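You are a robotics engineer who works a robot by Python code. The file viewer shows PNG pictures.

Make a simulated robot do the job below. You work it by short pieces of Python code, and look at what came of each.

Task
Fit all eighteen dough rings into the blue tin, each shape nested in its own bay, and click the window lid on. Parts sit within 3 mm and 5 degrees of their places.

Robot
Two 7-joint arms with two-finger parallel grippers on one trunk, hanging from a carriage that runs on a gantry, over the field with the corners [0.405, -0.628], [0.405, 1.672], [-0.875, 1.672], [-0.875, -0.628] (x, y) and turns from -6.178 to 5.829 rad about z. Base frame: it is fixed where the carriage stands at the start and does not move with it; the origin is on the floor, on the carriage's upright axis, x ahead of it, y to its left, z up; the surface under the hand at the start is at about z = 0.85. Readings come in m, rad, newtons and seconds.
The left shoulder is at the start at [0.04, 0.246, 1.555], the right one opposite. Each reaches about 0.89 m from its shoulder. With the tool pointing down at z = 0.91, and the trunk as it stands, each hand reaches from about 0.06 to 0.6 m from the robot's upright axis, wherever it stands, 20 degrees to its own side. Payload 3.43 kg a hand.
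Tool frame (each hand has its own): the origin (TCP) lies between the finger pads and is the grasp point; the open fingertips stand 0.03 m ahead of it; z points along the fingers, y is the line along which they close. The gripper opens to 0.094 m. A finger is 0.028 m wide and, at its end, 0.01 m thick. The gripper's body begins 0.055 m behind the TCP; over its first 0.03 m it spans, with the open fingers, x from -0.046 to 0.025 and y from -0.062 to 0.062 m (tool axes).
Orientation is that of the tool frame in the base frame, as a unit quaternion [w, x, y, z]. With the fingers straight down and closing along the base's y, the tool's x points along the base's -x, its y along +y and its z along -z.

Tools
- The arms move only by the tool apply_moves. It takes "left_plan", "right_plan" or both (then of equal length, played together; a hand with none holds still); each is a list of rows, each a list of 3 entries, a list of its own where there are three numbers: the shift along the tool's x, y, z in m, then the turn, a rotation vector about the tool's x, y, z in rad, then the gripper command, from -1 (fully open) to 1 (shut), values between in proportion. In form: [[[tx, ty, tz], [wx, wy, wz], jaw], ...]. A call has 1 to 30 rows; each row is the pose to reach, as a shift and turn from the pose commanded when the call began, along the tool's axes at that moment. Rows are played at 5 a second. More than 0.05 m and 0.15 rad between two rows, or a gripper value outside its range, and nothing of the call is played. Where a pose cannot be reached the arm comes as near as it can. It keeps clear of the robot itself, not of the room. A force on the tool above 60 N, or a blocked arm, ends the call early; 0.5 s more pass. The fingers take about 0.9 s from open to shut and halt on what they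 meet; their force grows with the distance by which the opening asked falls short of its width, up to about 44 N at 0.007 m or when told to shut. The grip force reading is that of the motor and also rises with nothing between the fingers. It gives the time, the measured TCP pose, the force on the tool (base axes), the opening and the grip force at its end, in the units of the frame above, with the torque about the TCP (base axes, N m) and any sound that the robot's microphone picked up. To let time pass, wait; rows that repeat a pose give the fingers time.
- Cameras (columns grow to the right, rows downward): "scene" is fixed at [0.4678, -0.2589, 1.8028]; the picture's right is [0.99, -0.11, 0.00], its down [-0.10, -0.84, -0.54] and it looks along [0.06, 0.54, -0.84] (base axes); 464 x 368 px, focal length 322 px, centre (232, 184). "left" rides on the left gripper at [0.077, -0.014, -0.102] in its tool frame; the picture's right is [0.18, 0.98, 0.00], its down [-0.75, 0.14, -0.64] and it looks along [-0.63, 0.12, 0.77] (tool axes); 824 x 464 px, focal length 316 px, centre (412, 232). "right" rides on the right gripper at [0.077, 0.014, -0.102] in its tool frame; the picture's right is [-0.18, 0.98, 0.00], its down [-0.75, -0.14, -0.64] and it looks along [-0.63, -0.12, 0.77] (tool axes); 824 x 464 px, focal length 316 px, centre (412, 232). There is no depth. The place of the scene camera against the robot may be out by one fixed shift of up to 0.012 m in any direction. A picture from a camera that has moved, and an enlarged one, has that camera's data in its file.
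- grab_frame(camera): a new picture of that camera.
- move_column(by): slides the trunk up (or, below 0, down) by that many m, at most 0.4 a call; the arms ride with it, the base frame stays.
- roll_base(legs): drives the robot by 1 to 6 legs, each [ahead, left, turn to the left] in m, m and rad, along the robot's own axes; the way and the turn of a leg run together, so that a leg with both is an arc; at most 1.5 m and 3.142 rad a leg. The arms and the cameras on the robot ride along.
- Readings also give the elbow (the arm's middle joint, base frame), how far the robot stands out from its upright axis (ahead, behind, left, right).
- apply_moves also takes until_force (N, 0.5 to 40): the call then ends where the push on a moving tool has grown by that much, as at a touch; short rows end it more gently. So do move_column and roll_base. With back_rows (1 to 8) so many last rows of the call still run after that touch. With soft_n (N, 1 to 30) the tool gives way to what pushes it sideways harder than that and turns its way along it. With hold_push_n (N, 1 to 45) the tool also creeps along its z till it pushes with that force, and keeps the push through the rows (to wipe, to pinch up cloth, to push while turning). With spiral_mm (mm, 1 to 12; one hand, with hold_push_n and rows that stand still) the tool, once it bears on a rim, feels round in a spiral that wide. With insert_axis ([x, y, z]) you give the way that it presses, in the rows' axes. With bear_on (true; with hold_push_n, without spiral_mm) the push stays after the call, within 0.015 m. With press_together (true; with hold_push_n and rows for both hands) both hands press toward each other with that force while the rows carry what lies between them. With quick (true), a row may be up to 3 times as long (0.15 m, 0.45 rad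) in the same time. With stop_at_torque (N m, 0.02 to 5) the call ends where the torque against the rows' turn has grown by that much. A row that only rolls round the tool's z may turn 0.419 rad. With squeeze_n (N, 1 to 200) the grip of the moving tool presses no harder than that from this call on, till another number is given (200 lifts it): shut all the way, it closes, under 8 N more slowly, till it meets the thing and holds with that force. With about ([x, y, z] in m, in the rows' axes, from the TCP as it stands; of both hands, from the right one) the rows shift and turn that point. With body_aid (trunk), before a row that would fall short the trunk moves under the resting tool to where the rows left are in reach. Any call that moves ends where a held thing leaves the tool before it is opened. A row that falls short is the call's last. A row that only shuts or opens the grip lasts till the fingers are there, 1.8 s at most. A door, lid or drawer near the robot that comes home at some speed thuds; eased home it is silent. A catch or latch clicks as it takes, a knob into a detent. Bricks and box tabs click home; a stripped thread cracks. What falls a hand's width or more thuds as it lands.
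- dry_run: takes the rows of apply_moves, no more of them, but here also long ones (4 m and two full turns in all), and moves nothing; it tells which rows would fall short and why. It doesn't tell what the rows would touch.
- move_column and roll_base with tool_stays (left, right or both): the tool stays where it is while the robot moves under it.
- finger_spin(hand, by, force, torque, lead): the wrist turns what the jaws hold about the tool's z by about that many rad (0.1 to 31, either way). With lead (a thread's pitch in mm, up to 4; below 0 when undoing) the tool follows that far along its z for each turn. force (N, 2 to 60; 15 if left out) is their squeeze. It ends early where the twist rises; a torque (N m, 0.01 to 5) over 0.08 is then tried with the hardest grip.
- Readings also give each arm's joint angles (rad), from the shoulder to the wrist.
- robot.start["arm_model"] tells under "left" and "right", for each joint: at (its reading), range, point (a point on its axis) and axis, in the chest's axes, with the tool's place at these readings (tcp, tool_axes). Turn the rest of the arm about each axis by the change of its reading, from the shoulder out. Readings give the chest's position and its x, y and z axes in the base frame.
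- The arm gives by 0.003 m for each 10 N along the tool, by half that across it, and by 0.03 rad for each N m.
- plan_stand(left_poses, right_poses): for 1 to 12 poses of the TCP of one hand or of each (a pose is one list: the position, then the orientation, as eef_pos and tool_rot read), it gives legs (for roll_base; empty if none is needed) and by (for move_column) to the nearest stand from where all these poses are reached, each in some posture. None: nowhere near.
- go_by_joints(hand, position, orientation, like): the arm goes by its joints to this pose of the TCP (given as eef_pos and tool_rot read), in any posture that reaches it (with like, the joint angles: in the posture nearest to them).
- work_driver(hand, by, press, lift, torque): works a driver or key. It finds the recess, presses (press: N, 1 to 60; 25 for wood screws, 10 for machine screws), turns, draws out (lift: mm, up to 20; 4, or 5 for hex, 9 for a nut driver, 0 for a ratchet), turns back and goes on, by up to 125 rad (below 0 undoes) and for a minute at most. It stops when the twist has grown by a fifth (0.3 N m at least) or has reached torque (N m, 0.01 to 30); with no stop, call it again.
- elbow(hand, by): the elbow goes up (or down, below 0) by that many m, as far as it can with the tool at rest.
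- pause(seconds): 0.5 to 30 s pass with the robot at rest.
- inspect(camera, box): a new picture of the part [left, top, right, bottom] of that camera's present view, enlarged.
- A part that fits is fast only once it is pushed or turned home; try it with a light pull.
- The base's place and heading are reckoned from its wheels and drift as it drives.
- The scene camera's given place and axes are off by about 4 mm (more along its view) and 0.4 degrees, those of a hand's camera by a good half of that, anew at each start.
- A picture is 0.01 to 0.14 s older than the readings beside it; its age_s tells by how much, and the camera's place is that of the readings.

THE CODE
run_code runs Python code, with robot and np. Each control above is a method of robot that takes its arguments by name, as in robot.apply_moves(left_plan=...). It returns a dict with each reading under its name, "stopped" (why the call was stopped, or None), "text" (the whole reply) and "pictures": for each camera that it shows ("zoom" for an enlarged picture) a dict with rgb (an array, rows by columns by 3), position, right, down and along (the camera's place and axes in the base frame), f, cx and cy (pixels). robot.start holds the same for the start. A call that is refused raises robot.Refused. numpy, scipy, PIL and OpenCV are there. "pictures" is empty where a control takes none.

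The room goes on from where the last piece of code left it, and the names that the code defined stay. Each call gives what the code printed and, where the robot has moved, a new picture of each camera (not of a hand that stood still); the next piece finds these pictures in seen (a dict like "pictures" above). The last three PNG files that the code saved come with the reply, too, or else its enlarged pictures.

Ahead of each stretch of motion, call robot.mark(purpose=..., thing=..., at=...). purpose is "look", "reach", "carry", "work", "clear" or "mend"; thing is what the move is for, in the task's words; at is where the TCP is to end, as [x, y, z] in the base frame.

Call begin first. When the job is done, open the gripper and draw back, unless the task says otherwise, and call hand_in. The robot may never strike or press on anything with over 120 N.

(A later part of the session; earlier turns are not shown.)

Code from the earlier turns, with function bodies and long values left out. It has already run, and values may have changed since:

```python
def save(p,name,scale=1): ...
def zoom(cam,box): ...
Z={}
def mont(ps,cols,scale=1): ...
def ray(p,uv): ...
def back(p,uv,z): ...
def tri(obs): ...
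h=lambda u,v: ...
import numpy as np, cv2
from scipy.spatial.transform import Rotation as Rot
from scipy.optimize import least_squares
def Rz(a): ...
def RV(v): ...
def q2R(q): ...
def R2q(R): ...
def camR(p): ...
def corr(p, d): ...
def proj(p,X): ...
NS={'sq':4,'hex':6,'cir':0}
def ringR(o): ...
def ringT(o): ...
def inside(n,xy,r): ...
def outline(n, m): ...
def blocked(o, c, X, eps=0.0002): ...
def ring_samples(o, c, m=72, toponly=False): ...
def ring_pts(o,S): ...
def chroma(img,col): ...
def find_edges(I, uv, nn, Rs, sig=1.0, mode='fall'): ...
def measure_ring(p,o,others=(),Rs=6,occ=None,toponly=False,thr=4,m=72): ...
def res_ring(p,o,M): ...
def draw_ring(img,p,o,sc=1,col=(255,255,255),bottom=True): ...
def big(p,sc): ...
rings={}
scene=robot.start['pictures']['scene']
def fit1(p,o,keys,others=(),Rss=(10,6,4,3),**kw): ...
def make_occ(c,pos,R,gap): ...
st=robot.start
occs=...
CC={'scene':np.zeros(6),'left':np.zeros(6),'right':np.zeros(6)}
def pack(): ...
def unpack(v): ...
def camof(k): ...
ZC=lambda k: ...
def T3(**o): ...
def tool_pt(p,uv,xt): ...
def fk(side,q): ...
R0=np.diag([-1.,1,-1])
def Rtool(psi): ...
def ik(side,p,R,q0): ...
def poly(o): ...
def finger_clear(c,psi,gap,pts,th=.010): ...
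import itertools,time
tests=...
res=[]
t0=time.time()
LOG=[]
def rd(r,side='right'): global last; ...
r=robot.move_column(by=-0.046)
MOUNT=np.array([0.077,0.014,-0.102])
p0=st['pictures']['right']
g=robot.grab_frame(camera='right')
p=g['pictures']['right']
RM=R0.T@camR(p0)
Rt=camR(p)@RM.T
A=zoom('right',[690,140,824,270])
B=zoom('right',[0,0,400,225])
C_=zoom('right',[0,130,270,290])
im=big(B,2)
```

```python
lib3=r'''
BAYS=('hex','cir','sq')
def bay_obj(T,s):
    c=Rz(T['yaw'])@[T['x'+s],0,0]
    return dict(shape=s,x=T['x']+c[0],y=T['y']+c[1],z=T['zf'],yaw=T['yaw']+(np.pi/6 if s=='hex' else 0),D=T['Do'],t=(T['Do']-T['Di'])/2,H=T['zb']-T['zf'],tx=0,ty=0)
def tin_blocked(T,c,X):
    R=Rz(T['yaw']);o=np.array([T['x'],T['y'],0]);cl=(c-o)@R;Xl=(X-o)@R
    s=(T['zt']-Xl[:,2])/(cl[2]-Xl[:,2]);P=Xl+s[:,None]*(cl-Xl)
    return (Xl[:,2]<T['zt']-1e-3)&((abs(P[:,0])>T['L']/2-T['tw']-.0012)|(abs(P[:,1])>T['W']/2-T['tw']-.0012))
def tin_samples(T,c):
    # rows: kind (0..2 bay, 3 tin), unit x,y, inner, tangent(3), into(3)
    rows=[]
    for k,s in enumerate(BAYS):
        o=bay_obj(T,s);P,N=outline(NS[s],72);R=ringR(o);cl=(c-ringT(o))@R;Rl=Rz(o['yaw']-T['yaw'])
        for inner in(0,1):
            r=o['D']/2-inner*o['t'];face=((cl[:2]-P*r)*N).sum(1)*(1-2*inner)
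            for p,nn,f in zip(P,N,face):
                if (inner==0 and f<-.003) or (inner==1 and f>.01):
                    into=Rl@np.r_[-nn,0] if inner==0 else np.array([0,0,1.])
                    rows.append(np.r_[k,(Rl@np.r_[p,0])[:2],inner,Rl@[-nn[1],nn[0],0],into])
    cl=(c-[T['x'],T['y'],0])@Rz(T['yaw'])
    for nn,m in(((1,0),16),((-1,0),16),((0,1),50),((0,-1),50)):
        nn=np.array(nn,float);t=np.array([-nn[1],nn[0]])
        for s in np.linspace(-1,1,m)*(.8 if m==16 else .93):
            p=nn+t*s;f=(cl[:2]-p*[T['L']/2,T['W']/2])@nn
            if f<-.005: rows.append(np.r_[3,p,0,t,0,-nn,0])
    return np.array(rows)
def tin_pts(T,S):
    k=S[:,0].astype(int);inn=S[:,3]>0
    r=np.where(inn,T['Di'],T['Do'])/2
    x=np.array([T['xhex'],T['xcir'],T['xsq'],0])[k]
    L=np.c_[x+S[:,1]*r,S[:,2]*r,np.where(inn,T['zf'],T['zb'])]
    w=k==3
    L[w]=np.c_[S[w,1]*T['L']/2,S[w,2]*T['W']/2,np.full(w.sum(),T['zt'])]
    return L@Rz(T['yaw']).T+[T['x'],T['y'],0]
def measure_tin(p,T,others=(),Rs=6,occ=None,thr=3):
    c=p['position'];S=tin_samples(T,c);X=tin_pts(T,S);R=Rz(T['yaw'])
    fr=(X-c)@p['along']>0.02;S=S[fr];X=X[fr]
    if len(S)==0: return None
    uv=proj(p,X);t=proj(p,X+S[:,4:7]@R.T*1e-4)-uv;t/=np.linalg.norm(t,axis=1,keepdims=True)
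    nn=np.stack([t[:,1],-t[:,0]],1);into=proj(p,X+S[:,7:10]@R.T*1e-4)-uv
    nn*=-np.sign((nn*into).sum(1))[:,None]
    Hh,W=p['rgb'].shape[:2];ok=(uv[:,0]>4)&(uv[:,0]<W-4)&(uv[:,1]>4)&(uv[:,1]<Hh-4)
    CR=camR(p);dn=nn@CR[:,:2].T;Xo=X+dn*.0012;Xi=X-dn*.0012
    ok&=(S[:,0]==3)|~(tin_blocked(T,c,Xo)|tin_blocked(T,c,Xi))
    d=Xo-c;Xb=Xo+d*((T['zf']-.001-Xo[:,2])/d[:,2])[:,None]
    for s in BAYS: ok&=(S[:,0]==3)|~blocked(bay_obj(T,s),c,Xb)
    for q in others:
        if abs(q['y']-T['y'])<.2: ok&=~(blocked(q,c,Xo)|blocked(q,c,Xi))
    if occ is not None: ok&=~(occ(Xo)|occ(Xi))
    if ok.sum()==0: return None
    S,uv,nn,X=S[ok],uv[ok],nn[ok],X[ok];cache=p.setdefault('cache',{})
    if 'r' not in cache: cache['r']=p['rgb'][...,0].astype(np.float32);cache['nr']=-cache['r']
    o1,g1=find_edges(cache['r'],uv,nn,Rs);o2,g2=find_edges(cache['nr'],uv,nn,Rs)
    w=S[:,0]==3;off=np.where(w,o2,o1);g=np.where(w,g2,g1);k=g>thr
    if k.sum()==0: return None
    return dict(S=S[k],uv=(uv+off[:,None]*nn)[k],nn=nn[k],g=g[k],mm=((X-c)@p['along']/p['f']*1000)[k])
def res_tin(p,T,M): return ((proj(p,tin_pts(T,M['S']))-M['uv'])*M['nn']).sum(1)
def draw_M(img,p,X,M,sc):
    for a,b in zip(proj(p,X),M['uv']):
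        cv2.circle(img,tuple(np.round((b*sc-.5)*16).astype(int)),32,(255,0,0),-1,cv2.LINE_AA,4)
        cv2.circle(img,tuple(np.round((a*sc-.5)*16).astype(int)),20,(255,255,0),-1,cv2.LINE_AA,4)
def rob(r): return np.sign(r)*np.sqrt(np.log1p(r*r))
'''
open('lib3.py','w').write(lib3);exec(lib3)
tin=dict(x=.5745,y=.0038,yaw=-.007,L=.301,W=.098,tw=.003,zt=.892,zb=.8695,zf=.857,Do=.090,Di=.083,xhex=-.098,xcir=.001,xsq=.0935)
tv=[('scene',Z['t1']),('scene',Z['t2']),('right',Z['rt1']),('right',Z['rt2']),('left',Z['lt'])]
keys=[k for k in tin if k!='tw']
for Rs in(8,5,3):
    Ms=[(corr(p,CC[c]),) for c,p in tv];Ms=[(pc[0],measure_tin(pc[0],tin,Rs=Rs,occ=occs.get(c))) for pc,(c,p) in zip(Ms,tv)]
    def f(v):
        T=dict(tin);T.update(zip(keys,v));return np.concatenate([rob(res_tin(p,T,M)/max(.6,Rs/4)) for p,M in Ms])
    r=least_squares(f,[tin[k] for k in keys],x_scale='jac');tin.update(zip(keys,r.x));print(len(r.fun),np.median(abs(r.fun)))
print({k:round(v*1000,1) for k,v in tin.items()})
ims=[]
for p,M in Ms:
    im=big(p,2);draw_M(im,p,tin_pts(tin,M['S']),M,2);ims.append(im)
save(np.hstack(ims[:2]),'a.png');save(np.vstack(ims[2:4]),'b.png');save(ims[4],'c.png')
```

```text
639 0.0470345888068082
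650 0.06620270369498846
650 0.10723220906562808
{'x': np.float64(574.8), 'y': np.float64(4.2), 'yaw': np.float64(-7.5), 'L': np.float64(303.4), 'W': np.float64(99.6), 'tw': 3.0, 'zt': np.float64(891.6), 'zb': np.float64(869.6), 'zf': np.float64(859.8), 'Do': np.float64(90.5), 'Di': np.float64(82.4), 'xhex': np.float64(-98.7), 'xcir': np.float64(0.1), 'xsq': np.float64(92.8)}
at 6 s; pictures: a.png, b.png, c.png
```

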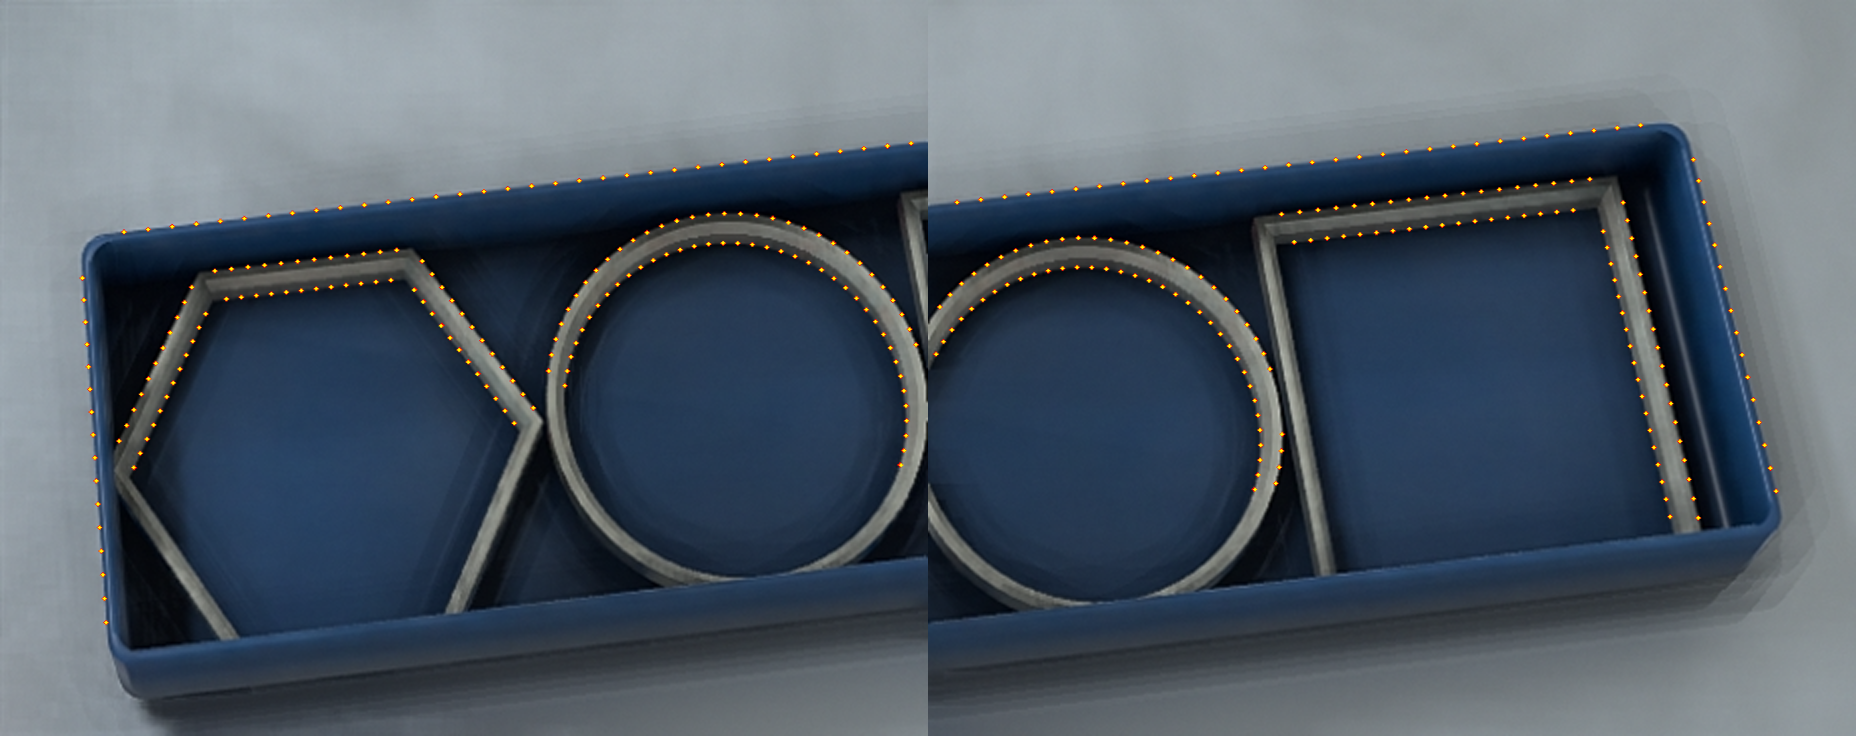

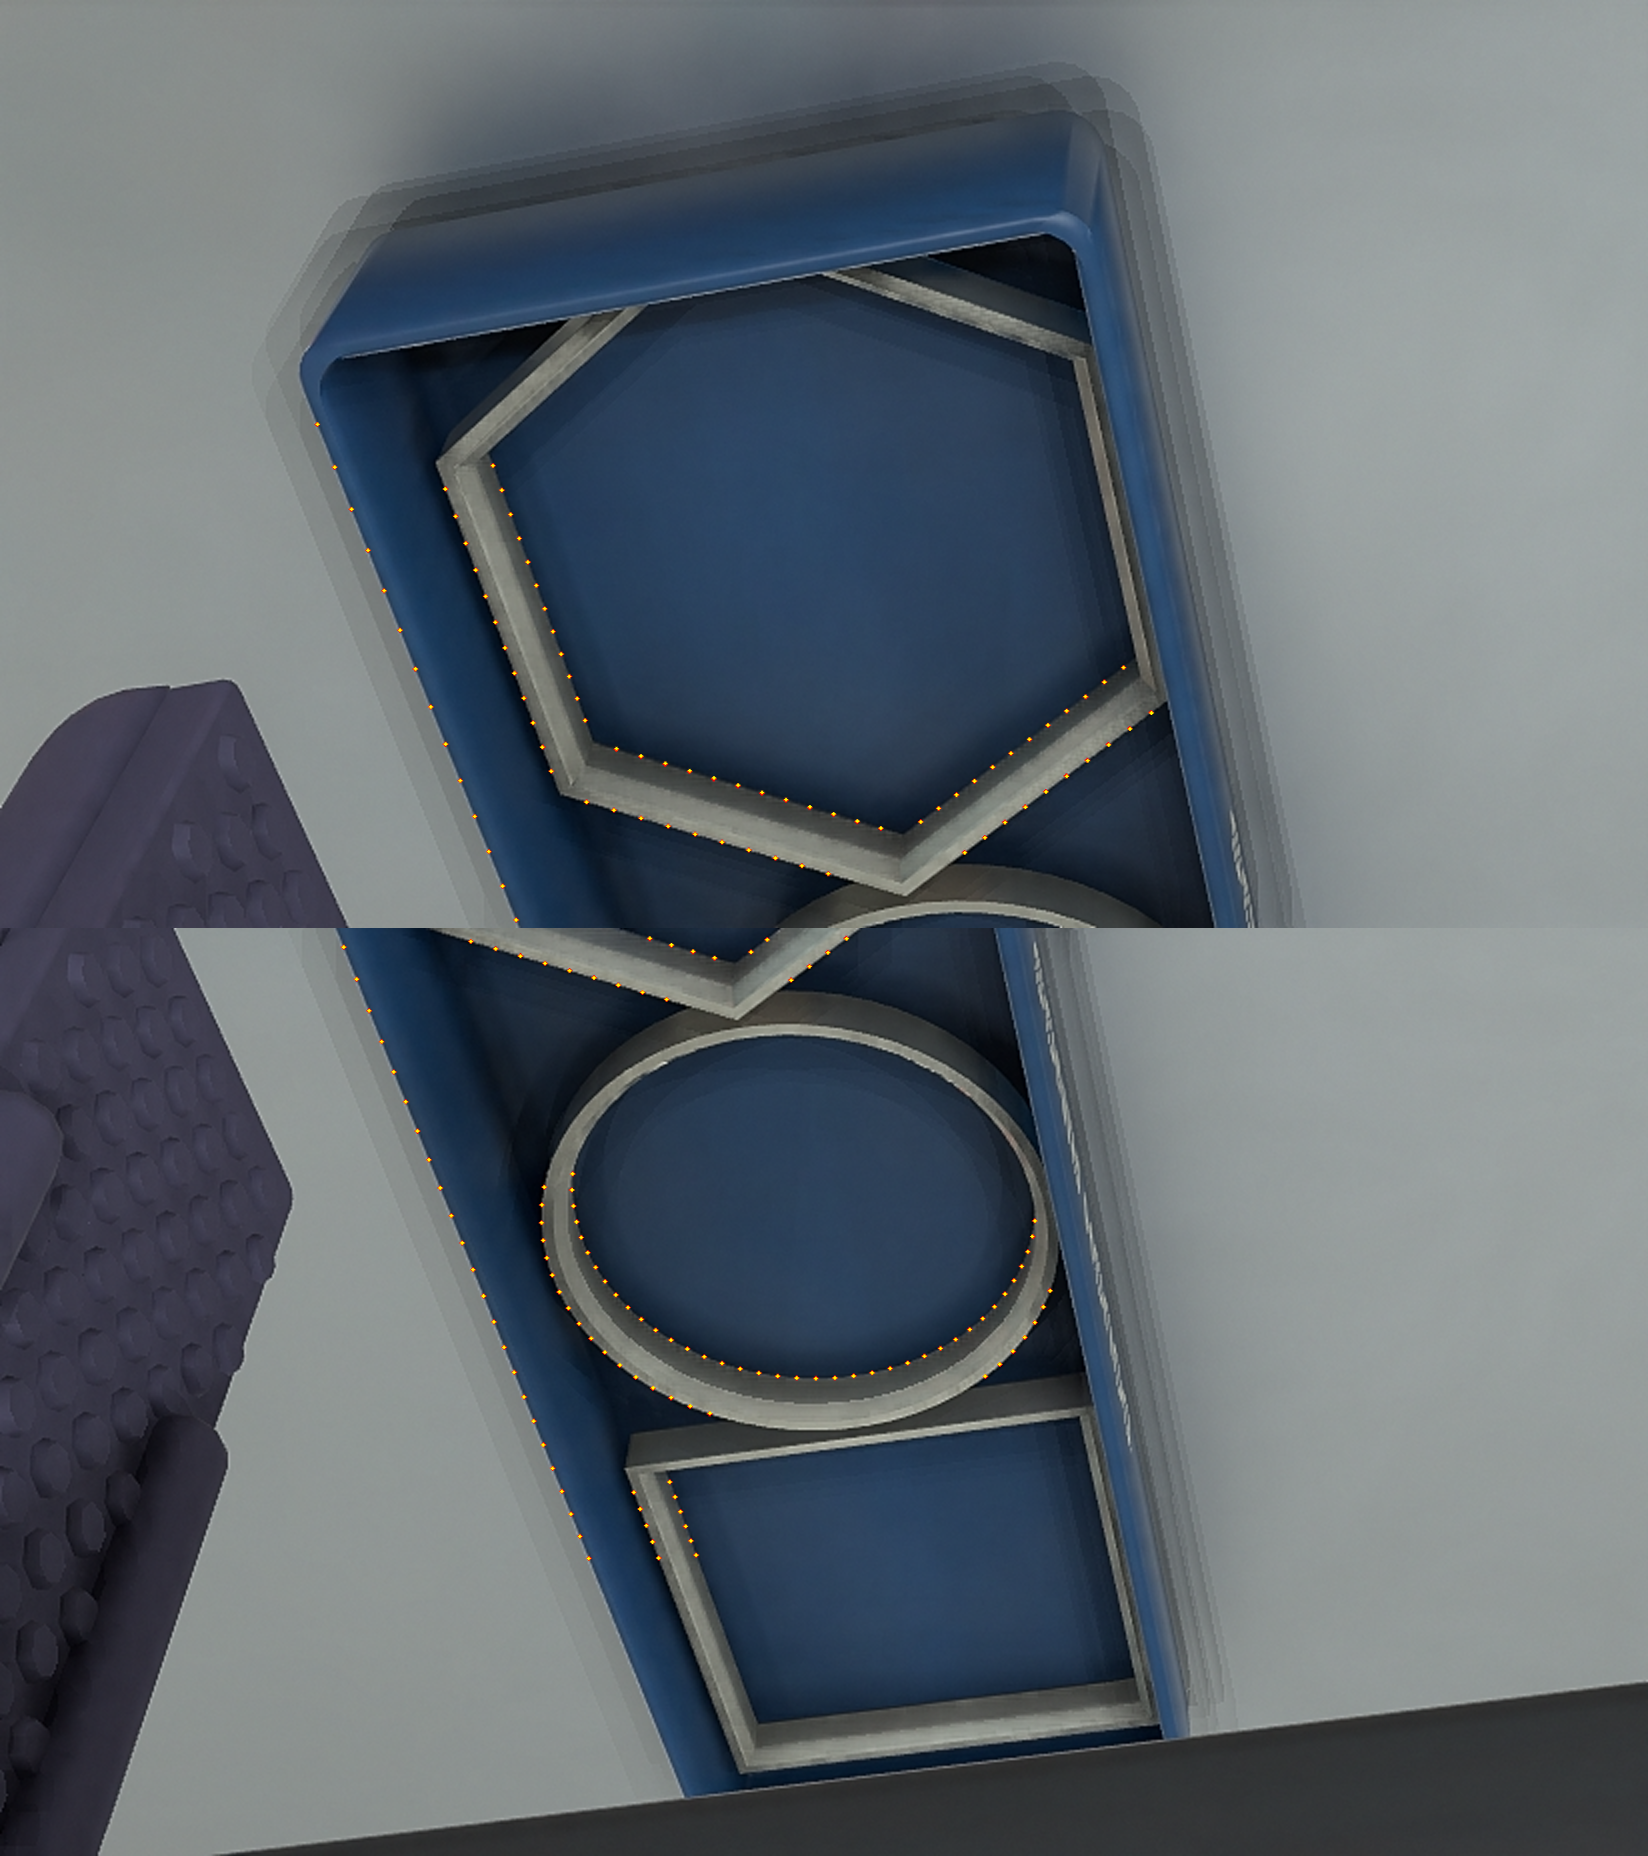

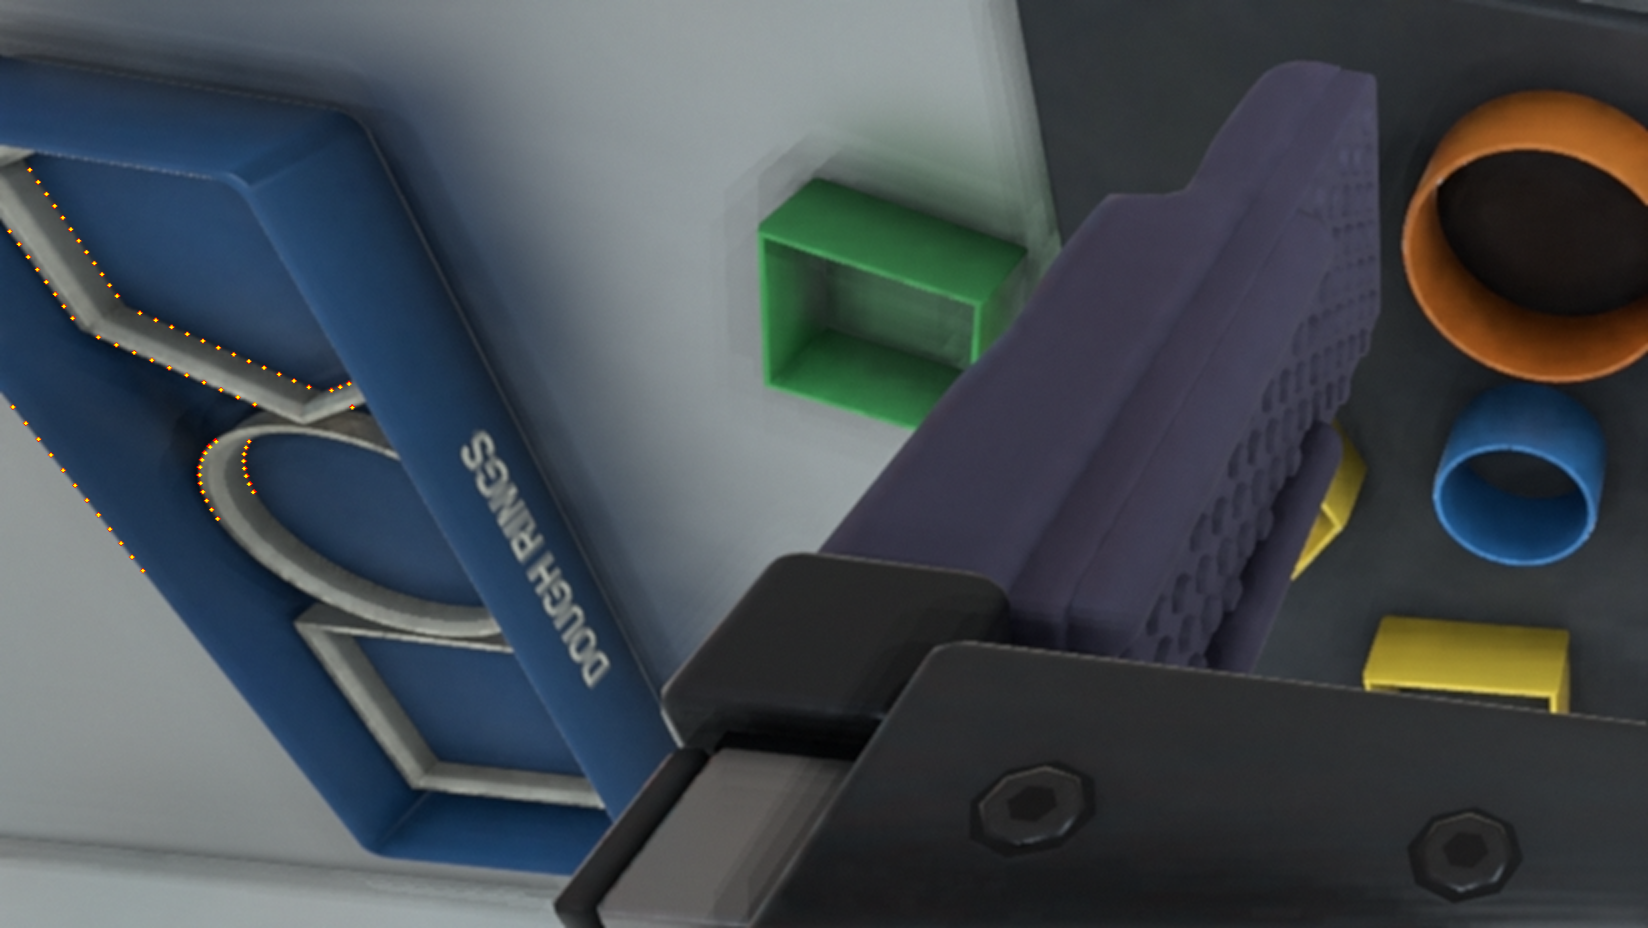

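```python
lib4=r'''
import copy
def make_occ(c,pos,R,gap):
    cl=(c-pos)@R; g=gap/2; boxes=[]
    for s in(1,-1):
        for (xa,xb,ya,yb,za,zb) in [(-.0155,.0155,g-.0015,g+.012,-.002,.0315),(-.016,.016,g-.0055,g+.018,-.06,.003),(-.018,.022,g,g+.024,-.07,-.04)]:
            boxes.append(((xa,min(s*ya,s*yb),za),(xb,max(s*ya,s*yb),zb)))
    def occ(X):
        d=(X-pos)@R-cl; out=(d[:,0]<BODY*d[:,2])|(d[:,2]<0)
        d=np.where(abs(d)<1e-9,1e-9,d)
        for lo,hi in boxes:
            t0=(np.array(lo)-cl)/d;t1=(np.array(hi)-cl)/d
            a=np.minimum(t0,t1).max(1);b=np.maximum(t0,t1).min(1)
            out|=(a<b)&(b>0)&(a<1)
        return out
    return occ
def H4(R,p):
    M=np.eye(4);M[:3,:3]=R;M[:3,3]=p;return M
def D4(d): return H4(RV(d[3:6]),d[:3])
def v6(M): return np.r_[M[:3,3],Rot.from_matrix(M[:3,:3]).as_rotvec()]
inv=np.linalg.inv
def at(p,C):
    p.setdefault('cache',{});q=dict(p);q['position']=C[:3,3];q['right'],q['down'],q['along']=C[:3,0],C[:3,1],C[:3,2];return q
def psi_of(R): 
    M=R@R0.T; return np.arctan2(M[1,0],M[0,0])
def fmt(M):
    v=Rot.from_matrix(M[:3,:3]@R0.T@Rz(-psi_of(M[:3,:3]))).as_rotvec()
    return '[%.1f %.1f %.1f] psi %.2f tilt %.2f %.2f'%(*(M[:3,3]*1000),np.degrees(psi_of(M[:3,:3])),*np.degrees(v[:2]))
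TILES=[[0,0,412,232],[412,0,824,232],[206,90,618,322]]
def snap(tag=''):
    tiles=[zoom('right',b) for b in TILES];p=tiles[0]
    Tc=H4(camR(p),p['position'])@inv(H4(RM,MOUNT))
    Tr=H4(q2R(last['right_tool_rot']),last['right_eef_pos'])
    Tm=H4(Tc[:3,:3],(Tc[:3,3]+Tr[:3,3])/2)
    s=dict(tag=tag,tiles=tiles,Tc=Tc,Tr=Tr,Tm=Tm,cmd=CMD.copy(),gap=last['right_finger_gap'])
    SN.append(s);return s
def ring_from(o,M):
    q=dict(o);R=M[:3,:3];z=R[:,2];ax=np.cross([0,0,1],z);n=np.linalg.norm(ax)
    tv=ax/n*np.arctan2(n,z[2]) if n>1e-12 else np.zeros(3)
    Y=RV(tv).T@R;q.update(x=M[0,3],y=M[1,3],z=M[2,3],tx=tv[0],ty=tv[1],yaw=np.arctan2(Y[1,0],Y[0,0]));return q
def ringM(o): return H4(ringR(o),ringT(o))
def rfmt(o): return '[%.1f %.1f %.1f] yaw %.2f tilt %.2f %.2f'%(o['x']*1e3,o['y']*1e3,o['z']*1e3,*np.degrees([o['yaw'],o['tx'],o['ty']]))
def occ_of(s,C):
    T=C@inv(HE);return make_occ(C[:3,3],T[:3,3],T[:3,:3],s['gap'])
def locate(s,names=None,usetin=True,heldM=None,Rss=(14,7,4,3),verbose=True,C=None):
    # the camera's pose against the world model
    C0=WD@s['Tm']@HE
    if C is None: C=C0.copy()
    if names is None: names=[n for n in rings if state[n]=='mat' and n!='green_cir']
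    for Rs in Rss:
        occ=occ_of(s,C);oth=[o for n,o in rings.items() if state[n]!='held'];Ms=[]
        if heldM is not None: oth.append(ring_from(rings[HELD],C@inv(HE)@heldM))
        for p in s['tiles']:
            pc=at(p,C)
            for n in names:
                o=rings[n];d=ringT(o)-C[:3,3]
                if np.linalg.norm(d)>.42 or d@C[:3,2]<.06: continue
                M=measure_ring(pc,o,oth,Rs,occ=occ)
                if M is not None and len(M['S'])>8: Ms.append((p,n,M))
            if usetin and np.hypot(C[0,3]-tin['x'],C[1,3]-tin['y'])<.35:
                M=measure_tin(pc,tin,oth,Rs,occ=occ)
                if M is not None: Ms.append((p,'tin',M))
        Xs=[tin_pts(tin,M['S']) if n=='tin' else ring_pts(rings[n],M['S']) for p,n,M in Ms]
        def f(d,raw=False):
            Cn=C@D4(d);out=[((proj(at(p,Cn),X)-M['uv'])*M['nn']).sum(1) for (p,n,M),X in zip(Ms,Xs)]
            if raw: return out
            return np.r_[rob(np.concatenate(out)/max(.6,Rs/4))*.4,v6(inv(C0)@Cn)/PRI]
        r=least_squares(f,np.zeros(6),x_scale=[1e-3]*3+[5e-3]*3);rr=f(r.x,True);C=C@D4(r.x)
    s['C']=C;s['Ms']=Ms;s['T']=C@inv(HE);s['world']=copy.deepcopy(({n:rings[n] for _,n,_ in Ms if n!='tin'},tin))
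    if verbose:
        ra=np.concatenate(rr);print(' locate: n',len(ra),'med %.2f'%np.median(abs(ra)),'| tool by sight',fmt(s['T']),'| by readings',fmt(WD@s['Tm']),'| cmd',fmt(WD@s['cmd']))
    return s['T']
def fit_ring(s,o,keys,Rss=(10,5,3),others=None,pri=None,**kw):
    C=s['C'];occ=occ_of(s,C);o=dict(o);o0=dict(o)
    if others is None: others=[q for n,q in rings.items() if state[n]!='held' and (q['col'],q['shape'])!=(o['col'],o['shape'])]
    for Rs in Rss:
        Ms=[(at(p,C),measure_ring(at(p,C),o,others,Rs,occ=occ,m=120,**kw)) for p in s['tiles']];Ms=[(p,M) for p,M in Ms if M is not None]
        def f(v,raw=False):
            q=dict(o);q.update(zip(keys,v));r=np.concatenate([res_ring(p,q,M) for p,M in Ms])
            if raw: return r
            return np.r_[rob(r/max(.6,Rs/4))*.4,[(q[k]-o0[k])/pri[k] for k in (pri or {})]]
        r=least_squares(f,[o[k] for k in keys],x_scale=[.001 if k not in('yaw','tx','ty') else .02 for k in keys]);o.update(zip(keys,r.x))
    rr=f(r.x,True);s['lastM']=(o,Ms)
    return o,len(rr),round(float(np.median(abs(rr))),2)
def show(s,extra=(),name='a.png',tile=2,sc=2):
    p=at(s['tiles'][tile],s['C']);im=big(p,sc)
    for q,n,M in s['Ms']:
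        if q is s['tiles'][tile]: draw_M(im,p,tin_pts(tin,M['S']) if n=='tin' else ring_pts(rings[n],M['S']),M,sc)
    for o,Ms in extra:
        for q,M in Ms:
            if q['rgb'] is p['rgb']: draw_M(im,p,ring_pts(o,M['S']),M,sc)
    save(im,name)
JAW=lambda g: float(np.clip(1-2*g/0.094,-1,1))
def rows_of(Ts,jaws):
    Ci=inv(CMD);out=[]
    for T,j in zip(Ts,jaws):
        v=v6(Ci@T);out.append([[float(a) for a in v[:3]],[float(a) for a in v[3:]],float(j)])
    return out
def play(Ts,jaws,**kw):
    global CMD,JW
    r=robot.apply_moves(right_plan=rows_of(Ts,jaws),**kw);p,R=rd(r);JW=jaws[-1]
    if r['stopped']: print('STOPPED',r['text']);CMD=H4(R,p)
    else: CMD=Ts[-1].copy()
    extra=[l for l in r['text'].split('\n') if l.split(':')[0] not in STD]
    print(' t %.1f'%r['time'],fmt(H4(R,p)),'err',np.round((p-CMD[:3,3])*1000,1),'F',r['right_wrist_force'],'gap %.4f'%r['right_finger_gap'],'grip',r['right_grip_force'],extra if not r['stopped'] else '')
    return r
def timed(P,A,vmax=.046,acc=.016,wmax=.135,vcap=None):
    # P: dense points, A: dense turn (rad); gives the indices of rows
    ds=np.maximum(np.linalg.norm(np.diff(P,axis=0),axis=1),abs(np.diff(A))*vmax/wmax)+1e-9
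    v=np.full(len(P),vmax) if vcap is None else np.minimum(vmax,vcap)
    v[0]=v[-1]=min(.003,vmax)
    for i in range(1,len(P)): v[i]=min(v[i],np.sqrt(v[i-1]**2+2*acc*ds[i-1]))
    for i in range(len(P)-2,-1,-1): v[i]=min(v[i],np.sqrt(v[i+1]**2+2*acc*ds[i]))
    t=np.r_[0,np.cumsum(ds/((v[1:]+v[:-1])/2))];N=int(np.ceil(t[-1]))
    return np.interp(np.arange(1,N+1)*t[-1]/N,t,np.arange(len(P)))
def arch(T1,j1,zup=None,hgt=.04,h1=None,bow=(0,0),up_dir=(0,0,1)):
    # from CMD: straight up to zup, then an arch to T1
    T0=CMD;p0=T0[:3,3];p1=T1[:3,3];up=np.array(up_dir,float)
    a=p0.copy() if zup is None else p0+up*max(zup-p0[2],0)/up[2]
    if h1 is None: h1=hgt
    u=np.linspace(0,1,400)[:,None];c1=a+[0,0,hgt];c2=p1+[0,0,h1]
    B=(1-u)**3*a+3*u*(1-u)**2*c1+3*u*u*(1-u)*c2+u**3*p1
    w=(3*u*u-2*u**3)[:,0];B[:,:2]+=np.array(bow)*(4*w*(1-w))[:,None]
    P=np.vstack([p0+(a-p0)*np.linspace(0,1,40,endpoint=False)[:,None],B]);w=np.r_[np.zeros(40),w]
    rv=Rot.from_matrix(T1[:3,:3]@T0[:3,:3].T).as_rotvec()
    vcap=np.full(len(P),1.);vcap[:41]=.024 if zup is not None else 1
    idx=timed(P,w*np.linalg.norm(rv),vcap=vcap);ar=np.arange(len(P))
    Ts=[H4(RV(rv*np.interp(i,ar,w))@T0[:3,:3],[np.interp(i,ar,P[:,k]) for k in range(3)]) for i in idx]
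    js=[JW if np.interp(i,ar,w)<.03 else j1 for i in idx]
    return Ts,js
def line(T1,vmax=.02,acc=.01,early=1.0):
    # straight from CMD; the sideways part and the turn are done within the first share 'early'
    T0=CMD;u=np.linspace(0,1,200);d=inv(T0)@T1;e=np.clip(u/early,0,1) if early<1 else u
    t=d[:3,3];P=T0[:3,3]+np.c_[t[0]*e,t[1]*e,t[2]*u]@T0[:3,:3].T;rv=v6(d)[3:]
    idx=timed(P,e*np.linalg.norm(rv),vmax=vmax,acc=acc);ar=np.arange(200)
    return [H4(T0[:3,:3]@RV(rv*np.interp(i,ar,e)),[np.interp(i,ar,P[:,k]) for k in range(3)]) for i in idx]
def Tw(x,y,z,psi): return H4(Rtool(psi),[x,y,z])
'''
open('lib4.py','w').write(lib4);exec(lib4)
STD=set(l.split(':')[0] for l in st['text'].split('\n'))
pf=corr(p0,CC['right'])
print([(lambda d:d[0]/d[2])(ray(pf,np.array(u,float))@R0) for u in[(192,309),(400,287),(620,264)]])
BODY=-1.10
HE=H4(RM,MOUNT)@D4(CC['right']);WD=np.eye(4);SN=[];HELD=None
PRI=np.array([.004]*3+[.006]*3)
state={n:'mat' for n in rings}
CMD=H4(Rtool(np.radians(33)),[.4226,.8311,1.0735]);JW=-1.
s=snap('stand');T=locate(s)
WD=H4(np.eye(3),np.r_[(T[:3,3]-s['Tm'][:3,3])[:2],0]);print(WD[:3,3])
o=rings['pink_cir'];T1=inv(WD)@Tw(o['x'],o['y'],.945,np.radians(30))
Ts,js=arch(T1,JAW(.051),hgt=-.01,h1=.06);print(len(Ts),np.array([t[:3,3] for t in Ts]))
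print(robot.dry_run(right_plan=rows_of(Ts,js))['text'])
show(s,tile=0)
```

```text
[np.float64(-1.1255991436327575), np.float64(-1.1541651477245984), np.float64(-1.1823715762181373)]
 locate: n 453 med 0.23 | tool by sight [424.8 829.8 1074.1] psi 33.00 tilt 0.06 0.30 | by readings [422.9 830.4 1073.2] psi 32.94 tilt 0.01 0.05 | cmd [422.6 831.1 1073.5] psi 33.00 tilt 0.00 0.00
[ 0.0019 -0.0006  0.    ]
8 [[0.4213 0.8233 1.0676]
 [0.4176 0.8013 1.0572]
 [0.4118 0.7663 1.0414]
 [0.4053 0.7275 1.0222]
 [0.3991 0.6903 1.0001]
 [0.3942 0.6608 0.9755]
 [0.392  0.6479 0.9549]
 [0.3918 0.6463 0.945 ]]
every row is in reach
at 6 s; pictures: scene, a.png
```

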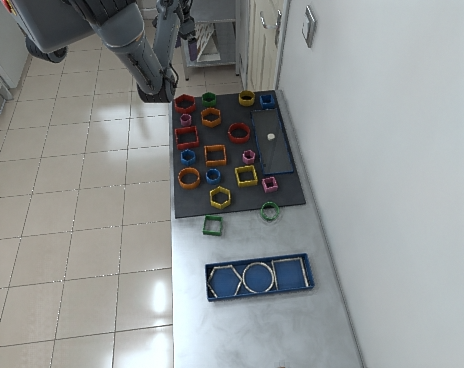

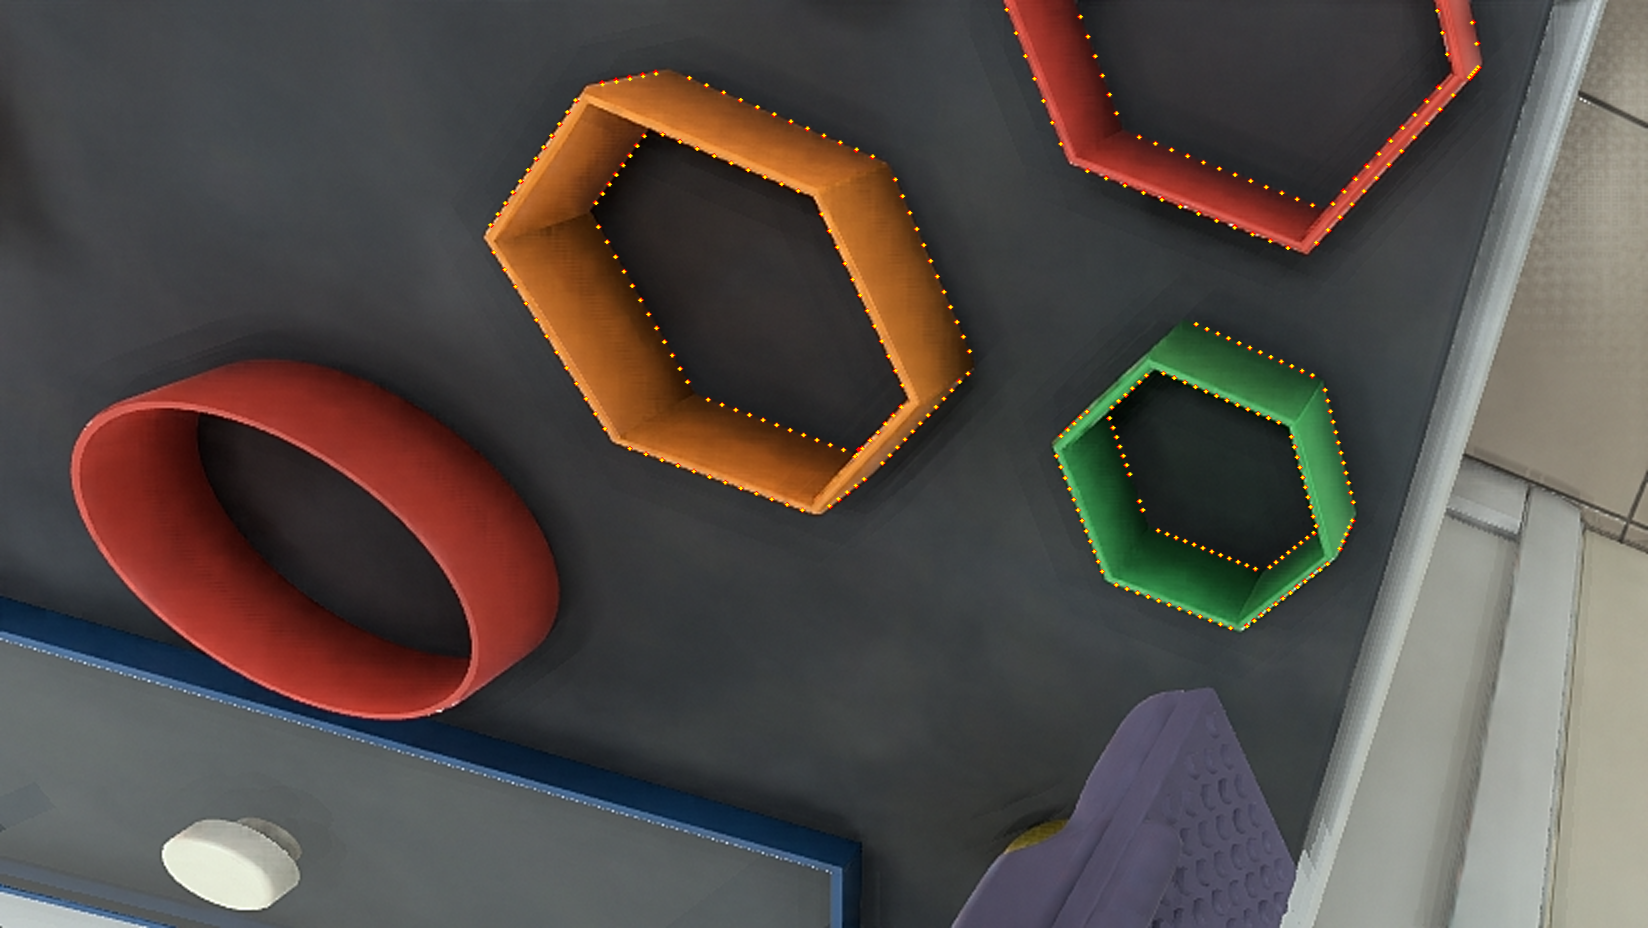

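```python
robot.mark(purpose='reach',thing='pink round dough ring',at=[float(o['x']),float(o['y']),0.906])
play(Ts,js)
s=snap('hover pink_cir');T=locate(s)
q=fit_ring(s,rings['pink_cir'],['x','y']);print(rfmt(q[0]),q[1:],rfmt(rings['pink_cir']))
show(s,[s['lastM']])
```

```text
t 7.9 [390.9 645.8 943.6] psi 30.13 tilt -0.11 -0.03 err [-0.9 -0.5 -1.4] F [0.4, -0.9, 0.0] gap 0.0511 grip 0.0 ["right joints allow a turn about the tool's z of: [3.491, -4.887]"]
 locate: n 476 med 0.19 | tool by sight [392.2 645.5 944.6] psi 30.14 tilt -0.27 0.00 | by readings [393.0 645.0 943.8] psi 30.15 tilt -0.25 0.05 | cmd [393.7 645.7 945.0] psi 30.00 tilt 0.00 0.00
[394.9 647.7 862.5] yaw -4.29 tilt 0.00 0.00 (9, 3.38) [393.7 645.7 862.5] yaw -4.29 tilt 0.00 0.00
at 8 s; pictures: scene, right, a.png
```

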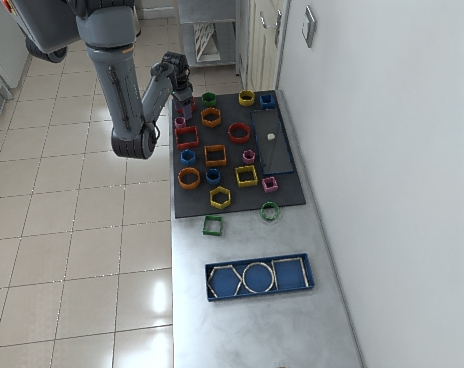

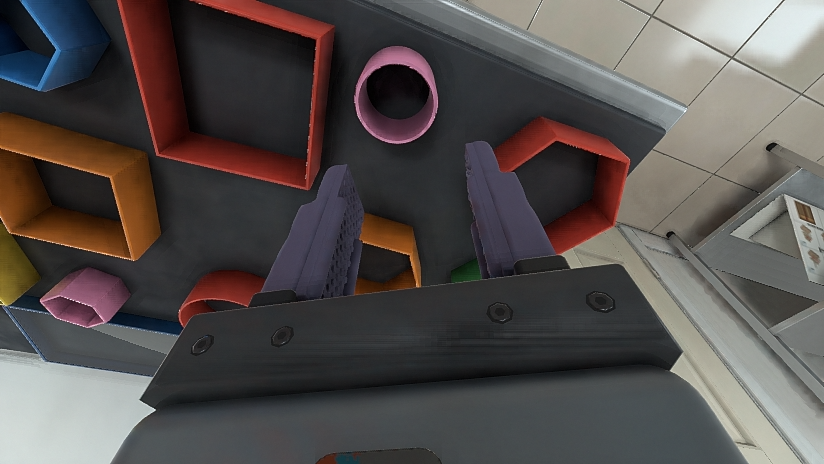

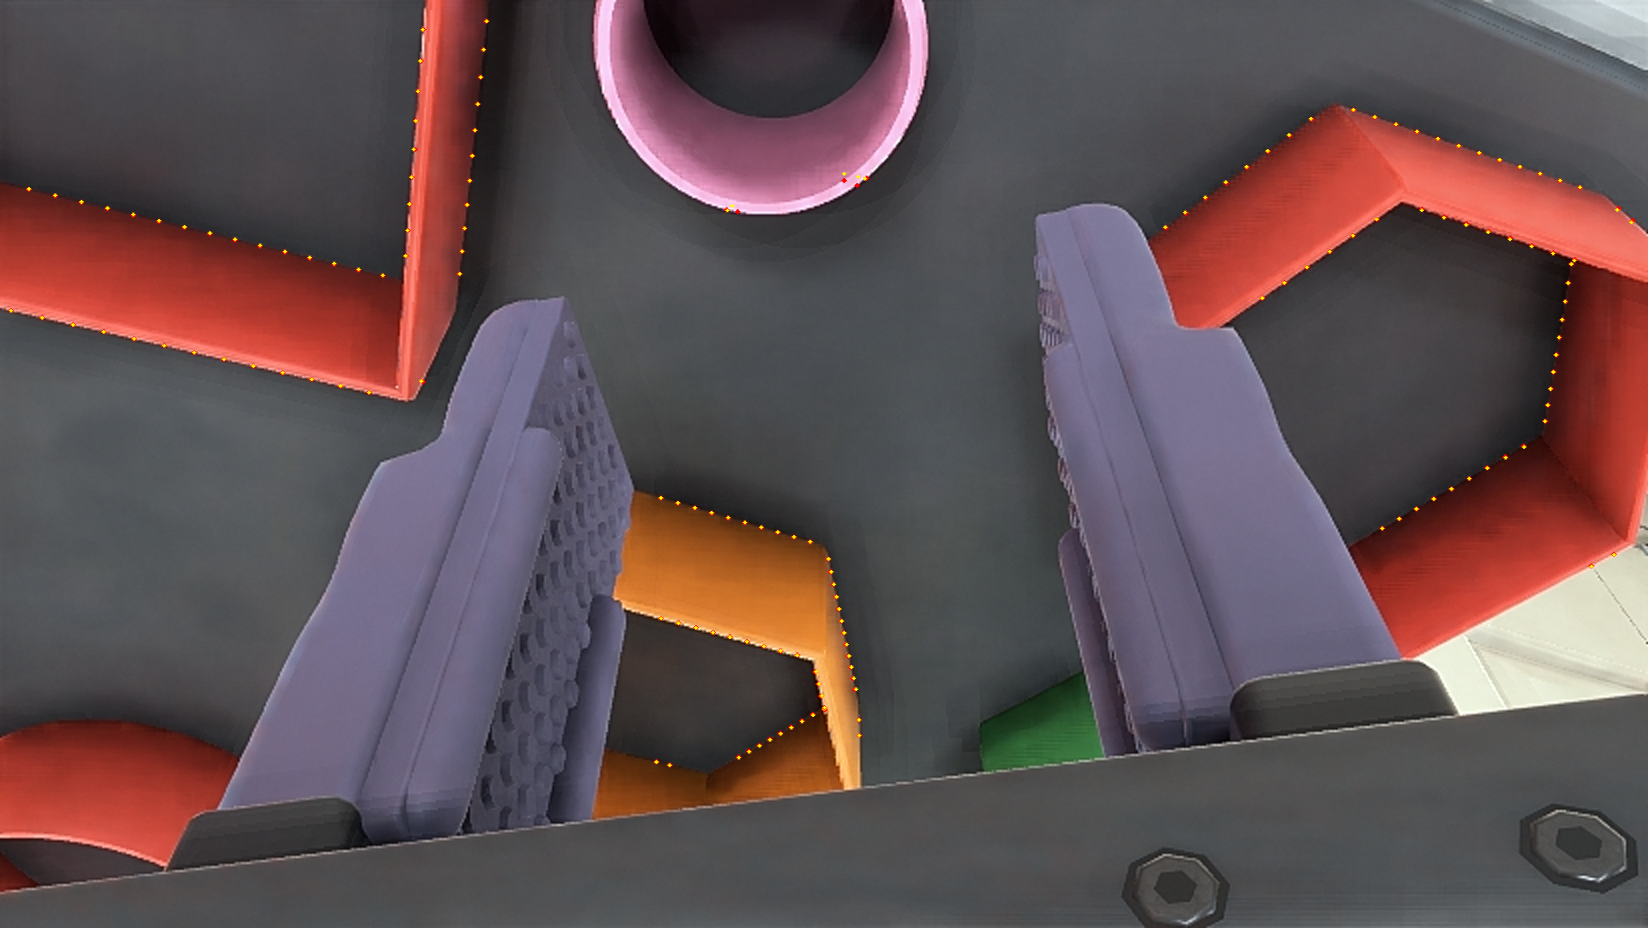

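```python
A=zoom('scene',[150,90,226,150]);im=big(A,2)
for o in rings.values(): draw_ring(im,corr(A,CC['scene']),o,2)
save(im,'a.png')
TILES=[[0,0,412,232],[412,0,824,232],[196,20,608,252]]
s=snap('hover pink_cir');SN.pop(-2);T=locate(s,names=[n for n in rings if n not in('pink_cir','green_cir')])
pc=at(seen['right'],s['C']);X=back(pc,np.array([397,103.]),0.891);print(X)
o=dict(rings['pink_cir']);o.update(x=X[0],y=X[1])
q=fit_ring(s,o,['x','y','z','tx','ty']);print(rfmt(q[0]),q[1:])
show(s,[s['lastM']],'b.png')
print(last['text'])
```

```text
locate: n 472 med 0.20 | tool by sight [392.3 645.5 944.6] psi 30.13 tilt -0.28 0.03 | by readings [393.0 645.0 943.8] psi 30.15 tilt -0.25 0.05 | cmd [393.7 645.7 945.0] psi 30.00 tilt 0.00 0.00
[0.367  0.6303 0.891 ]
[367.8 630.1 862.7] yaw -4.29 tilt 0.03 -0.12 (431, 0.5)
time: 7.9
left_eef_pos: [0.141, 1.0603, 1.0579]
left_tool_rot: [0.0, -0.284, 0.959, 0.001]
left_wrist_force: [-0.3, -0.6, -0.3]
left_torque: [-0.01, -0.01, 0.02]
left_finger_gap: 0.0939
left_grip_force: 0.0
left_joint angles: [-0.279, -0.08, 0.515, 2.135, 0.243, -1.861, -0.749]
left_elbow: [-0.0101, 0.743, 1.1772]
right_eef_pos: [0.3909, 0.6458, 0.9436]
right_tool_rot: [0.0, -0.26, 0.966, -0.001]
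right_wrist_force: [0.4, -0.9, 0.0]
right_torque: [-0.04, 0.01, 0.0]
right_finger_gap: 0.0511
right_grip_force: 0.0
right_joint angles: [-0.237, 0.206, -0.721, 1.848, 0.201, -1.539, 0.592]
right_elbow: [0.2857, 0.305, 1.1769]
right joints allow a turn about the tool's z of: [3.491, -4.887]
trunk travel left (down, up): [-0.662, 0.119]
robot x, y, heading: [0.1388, 0.5581, 0.576]
stands out: [0.328, 0.103, 0.483, 0.366]
chest position: [0.1398, 0.5601, 1.5101]
chest axes: [[0.8391, 0.544, 0.0], [-0.544, 0.8391, 0.0], [0.0, 0.0, 1.0]]
at 8 s; pictures: a.png, b.png
```

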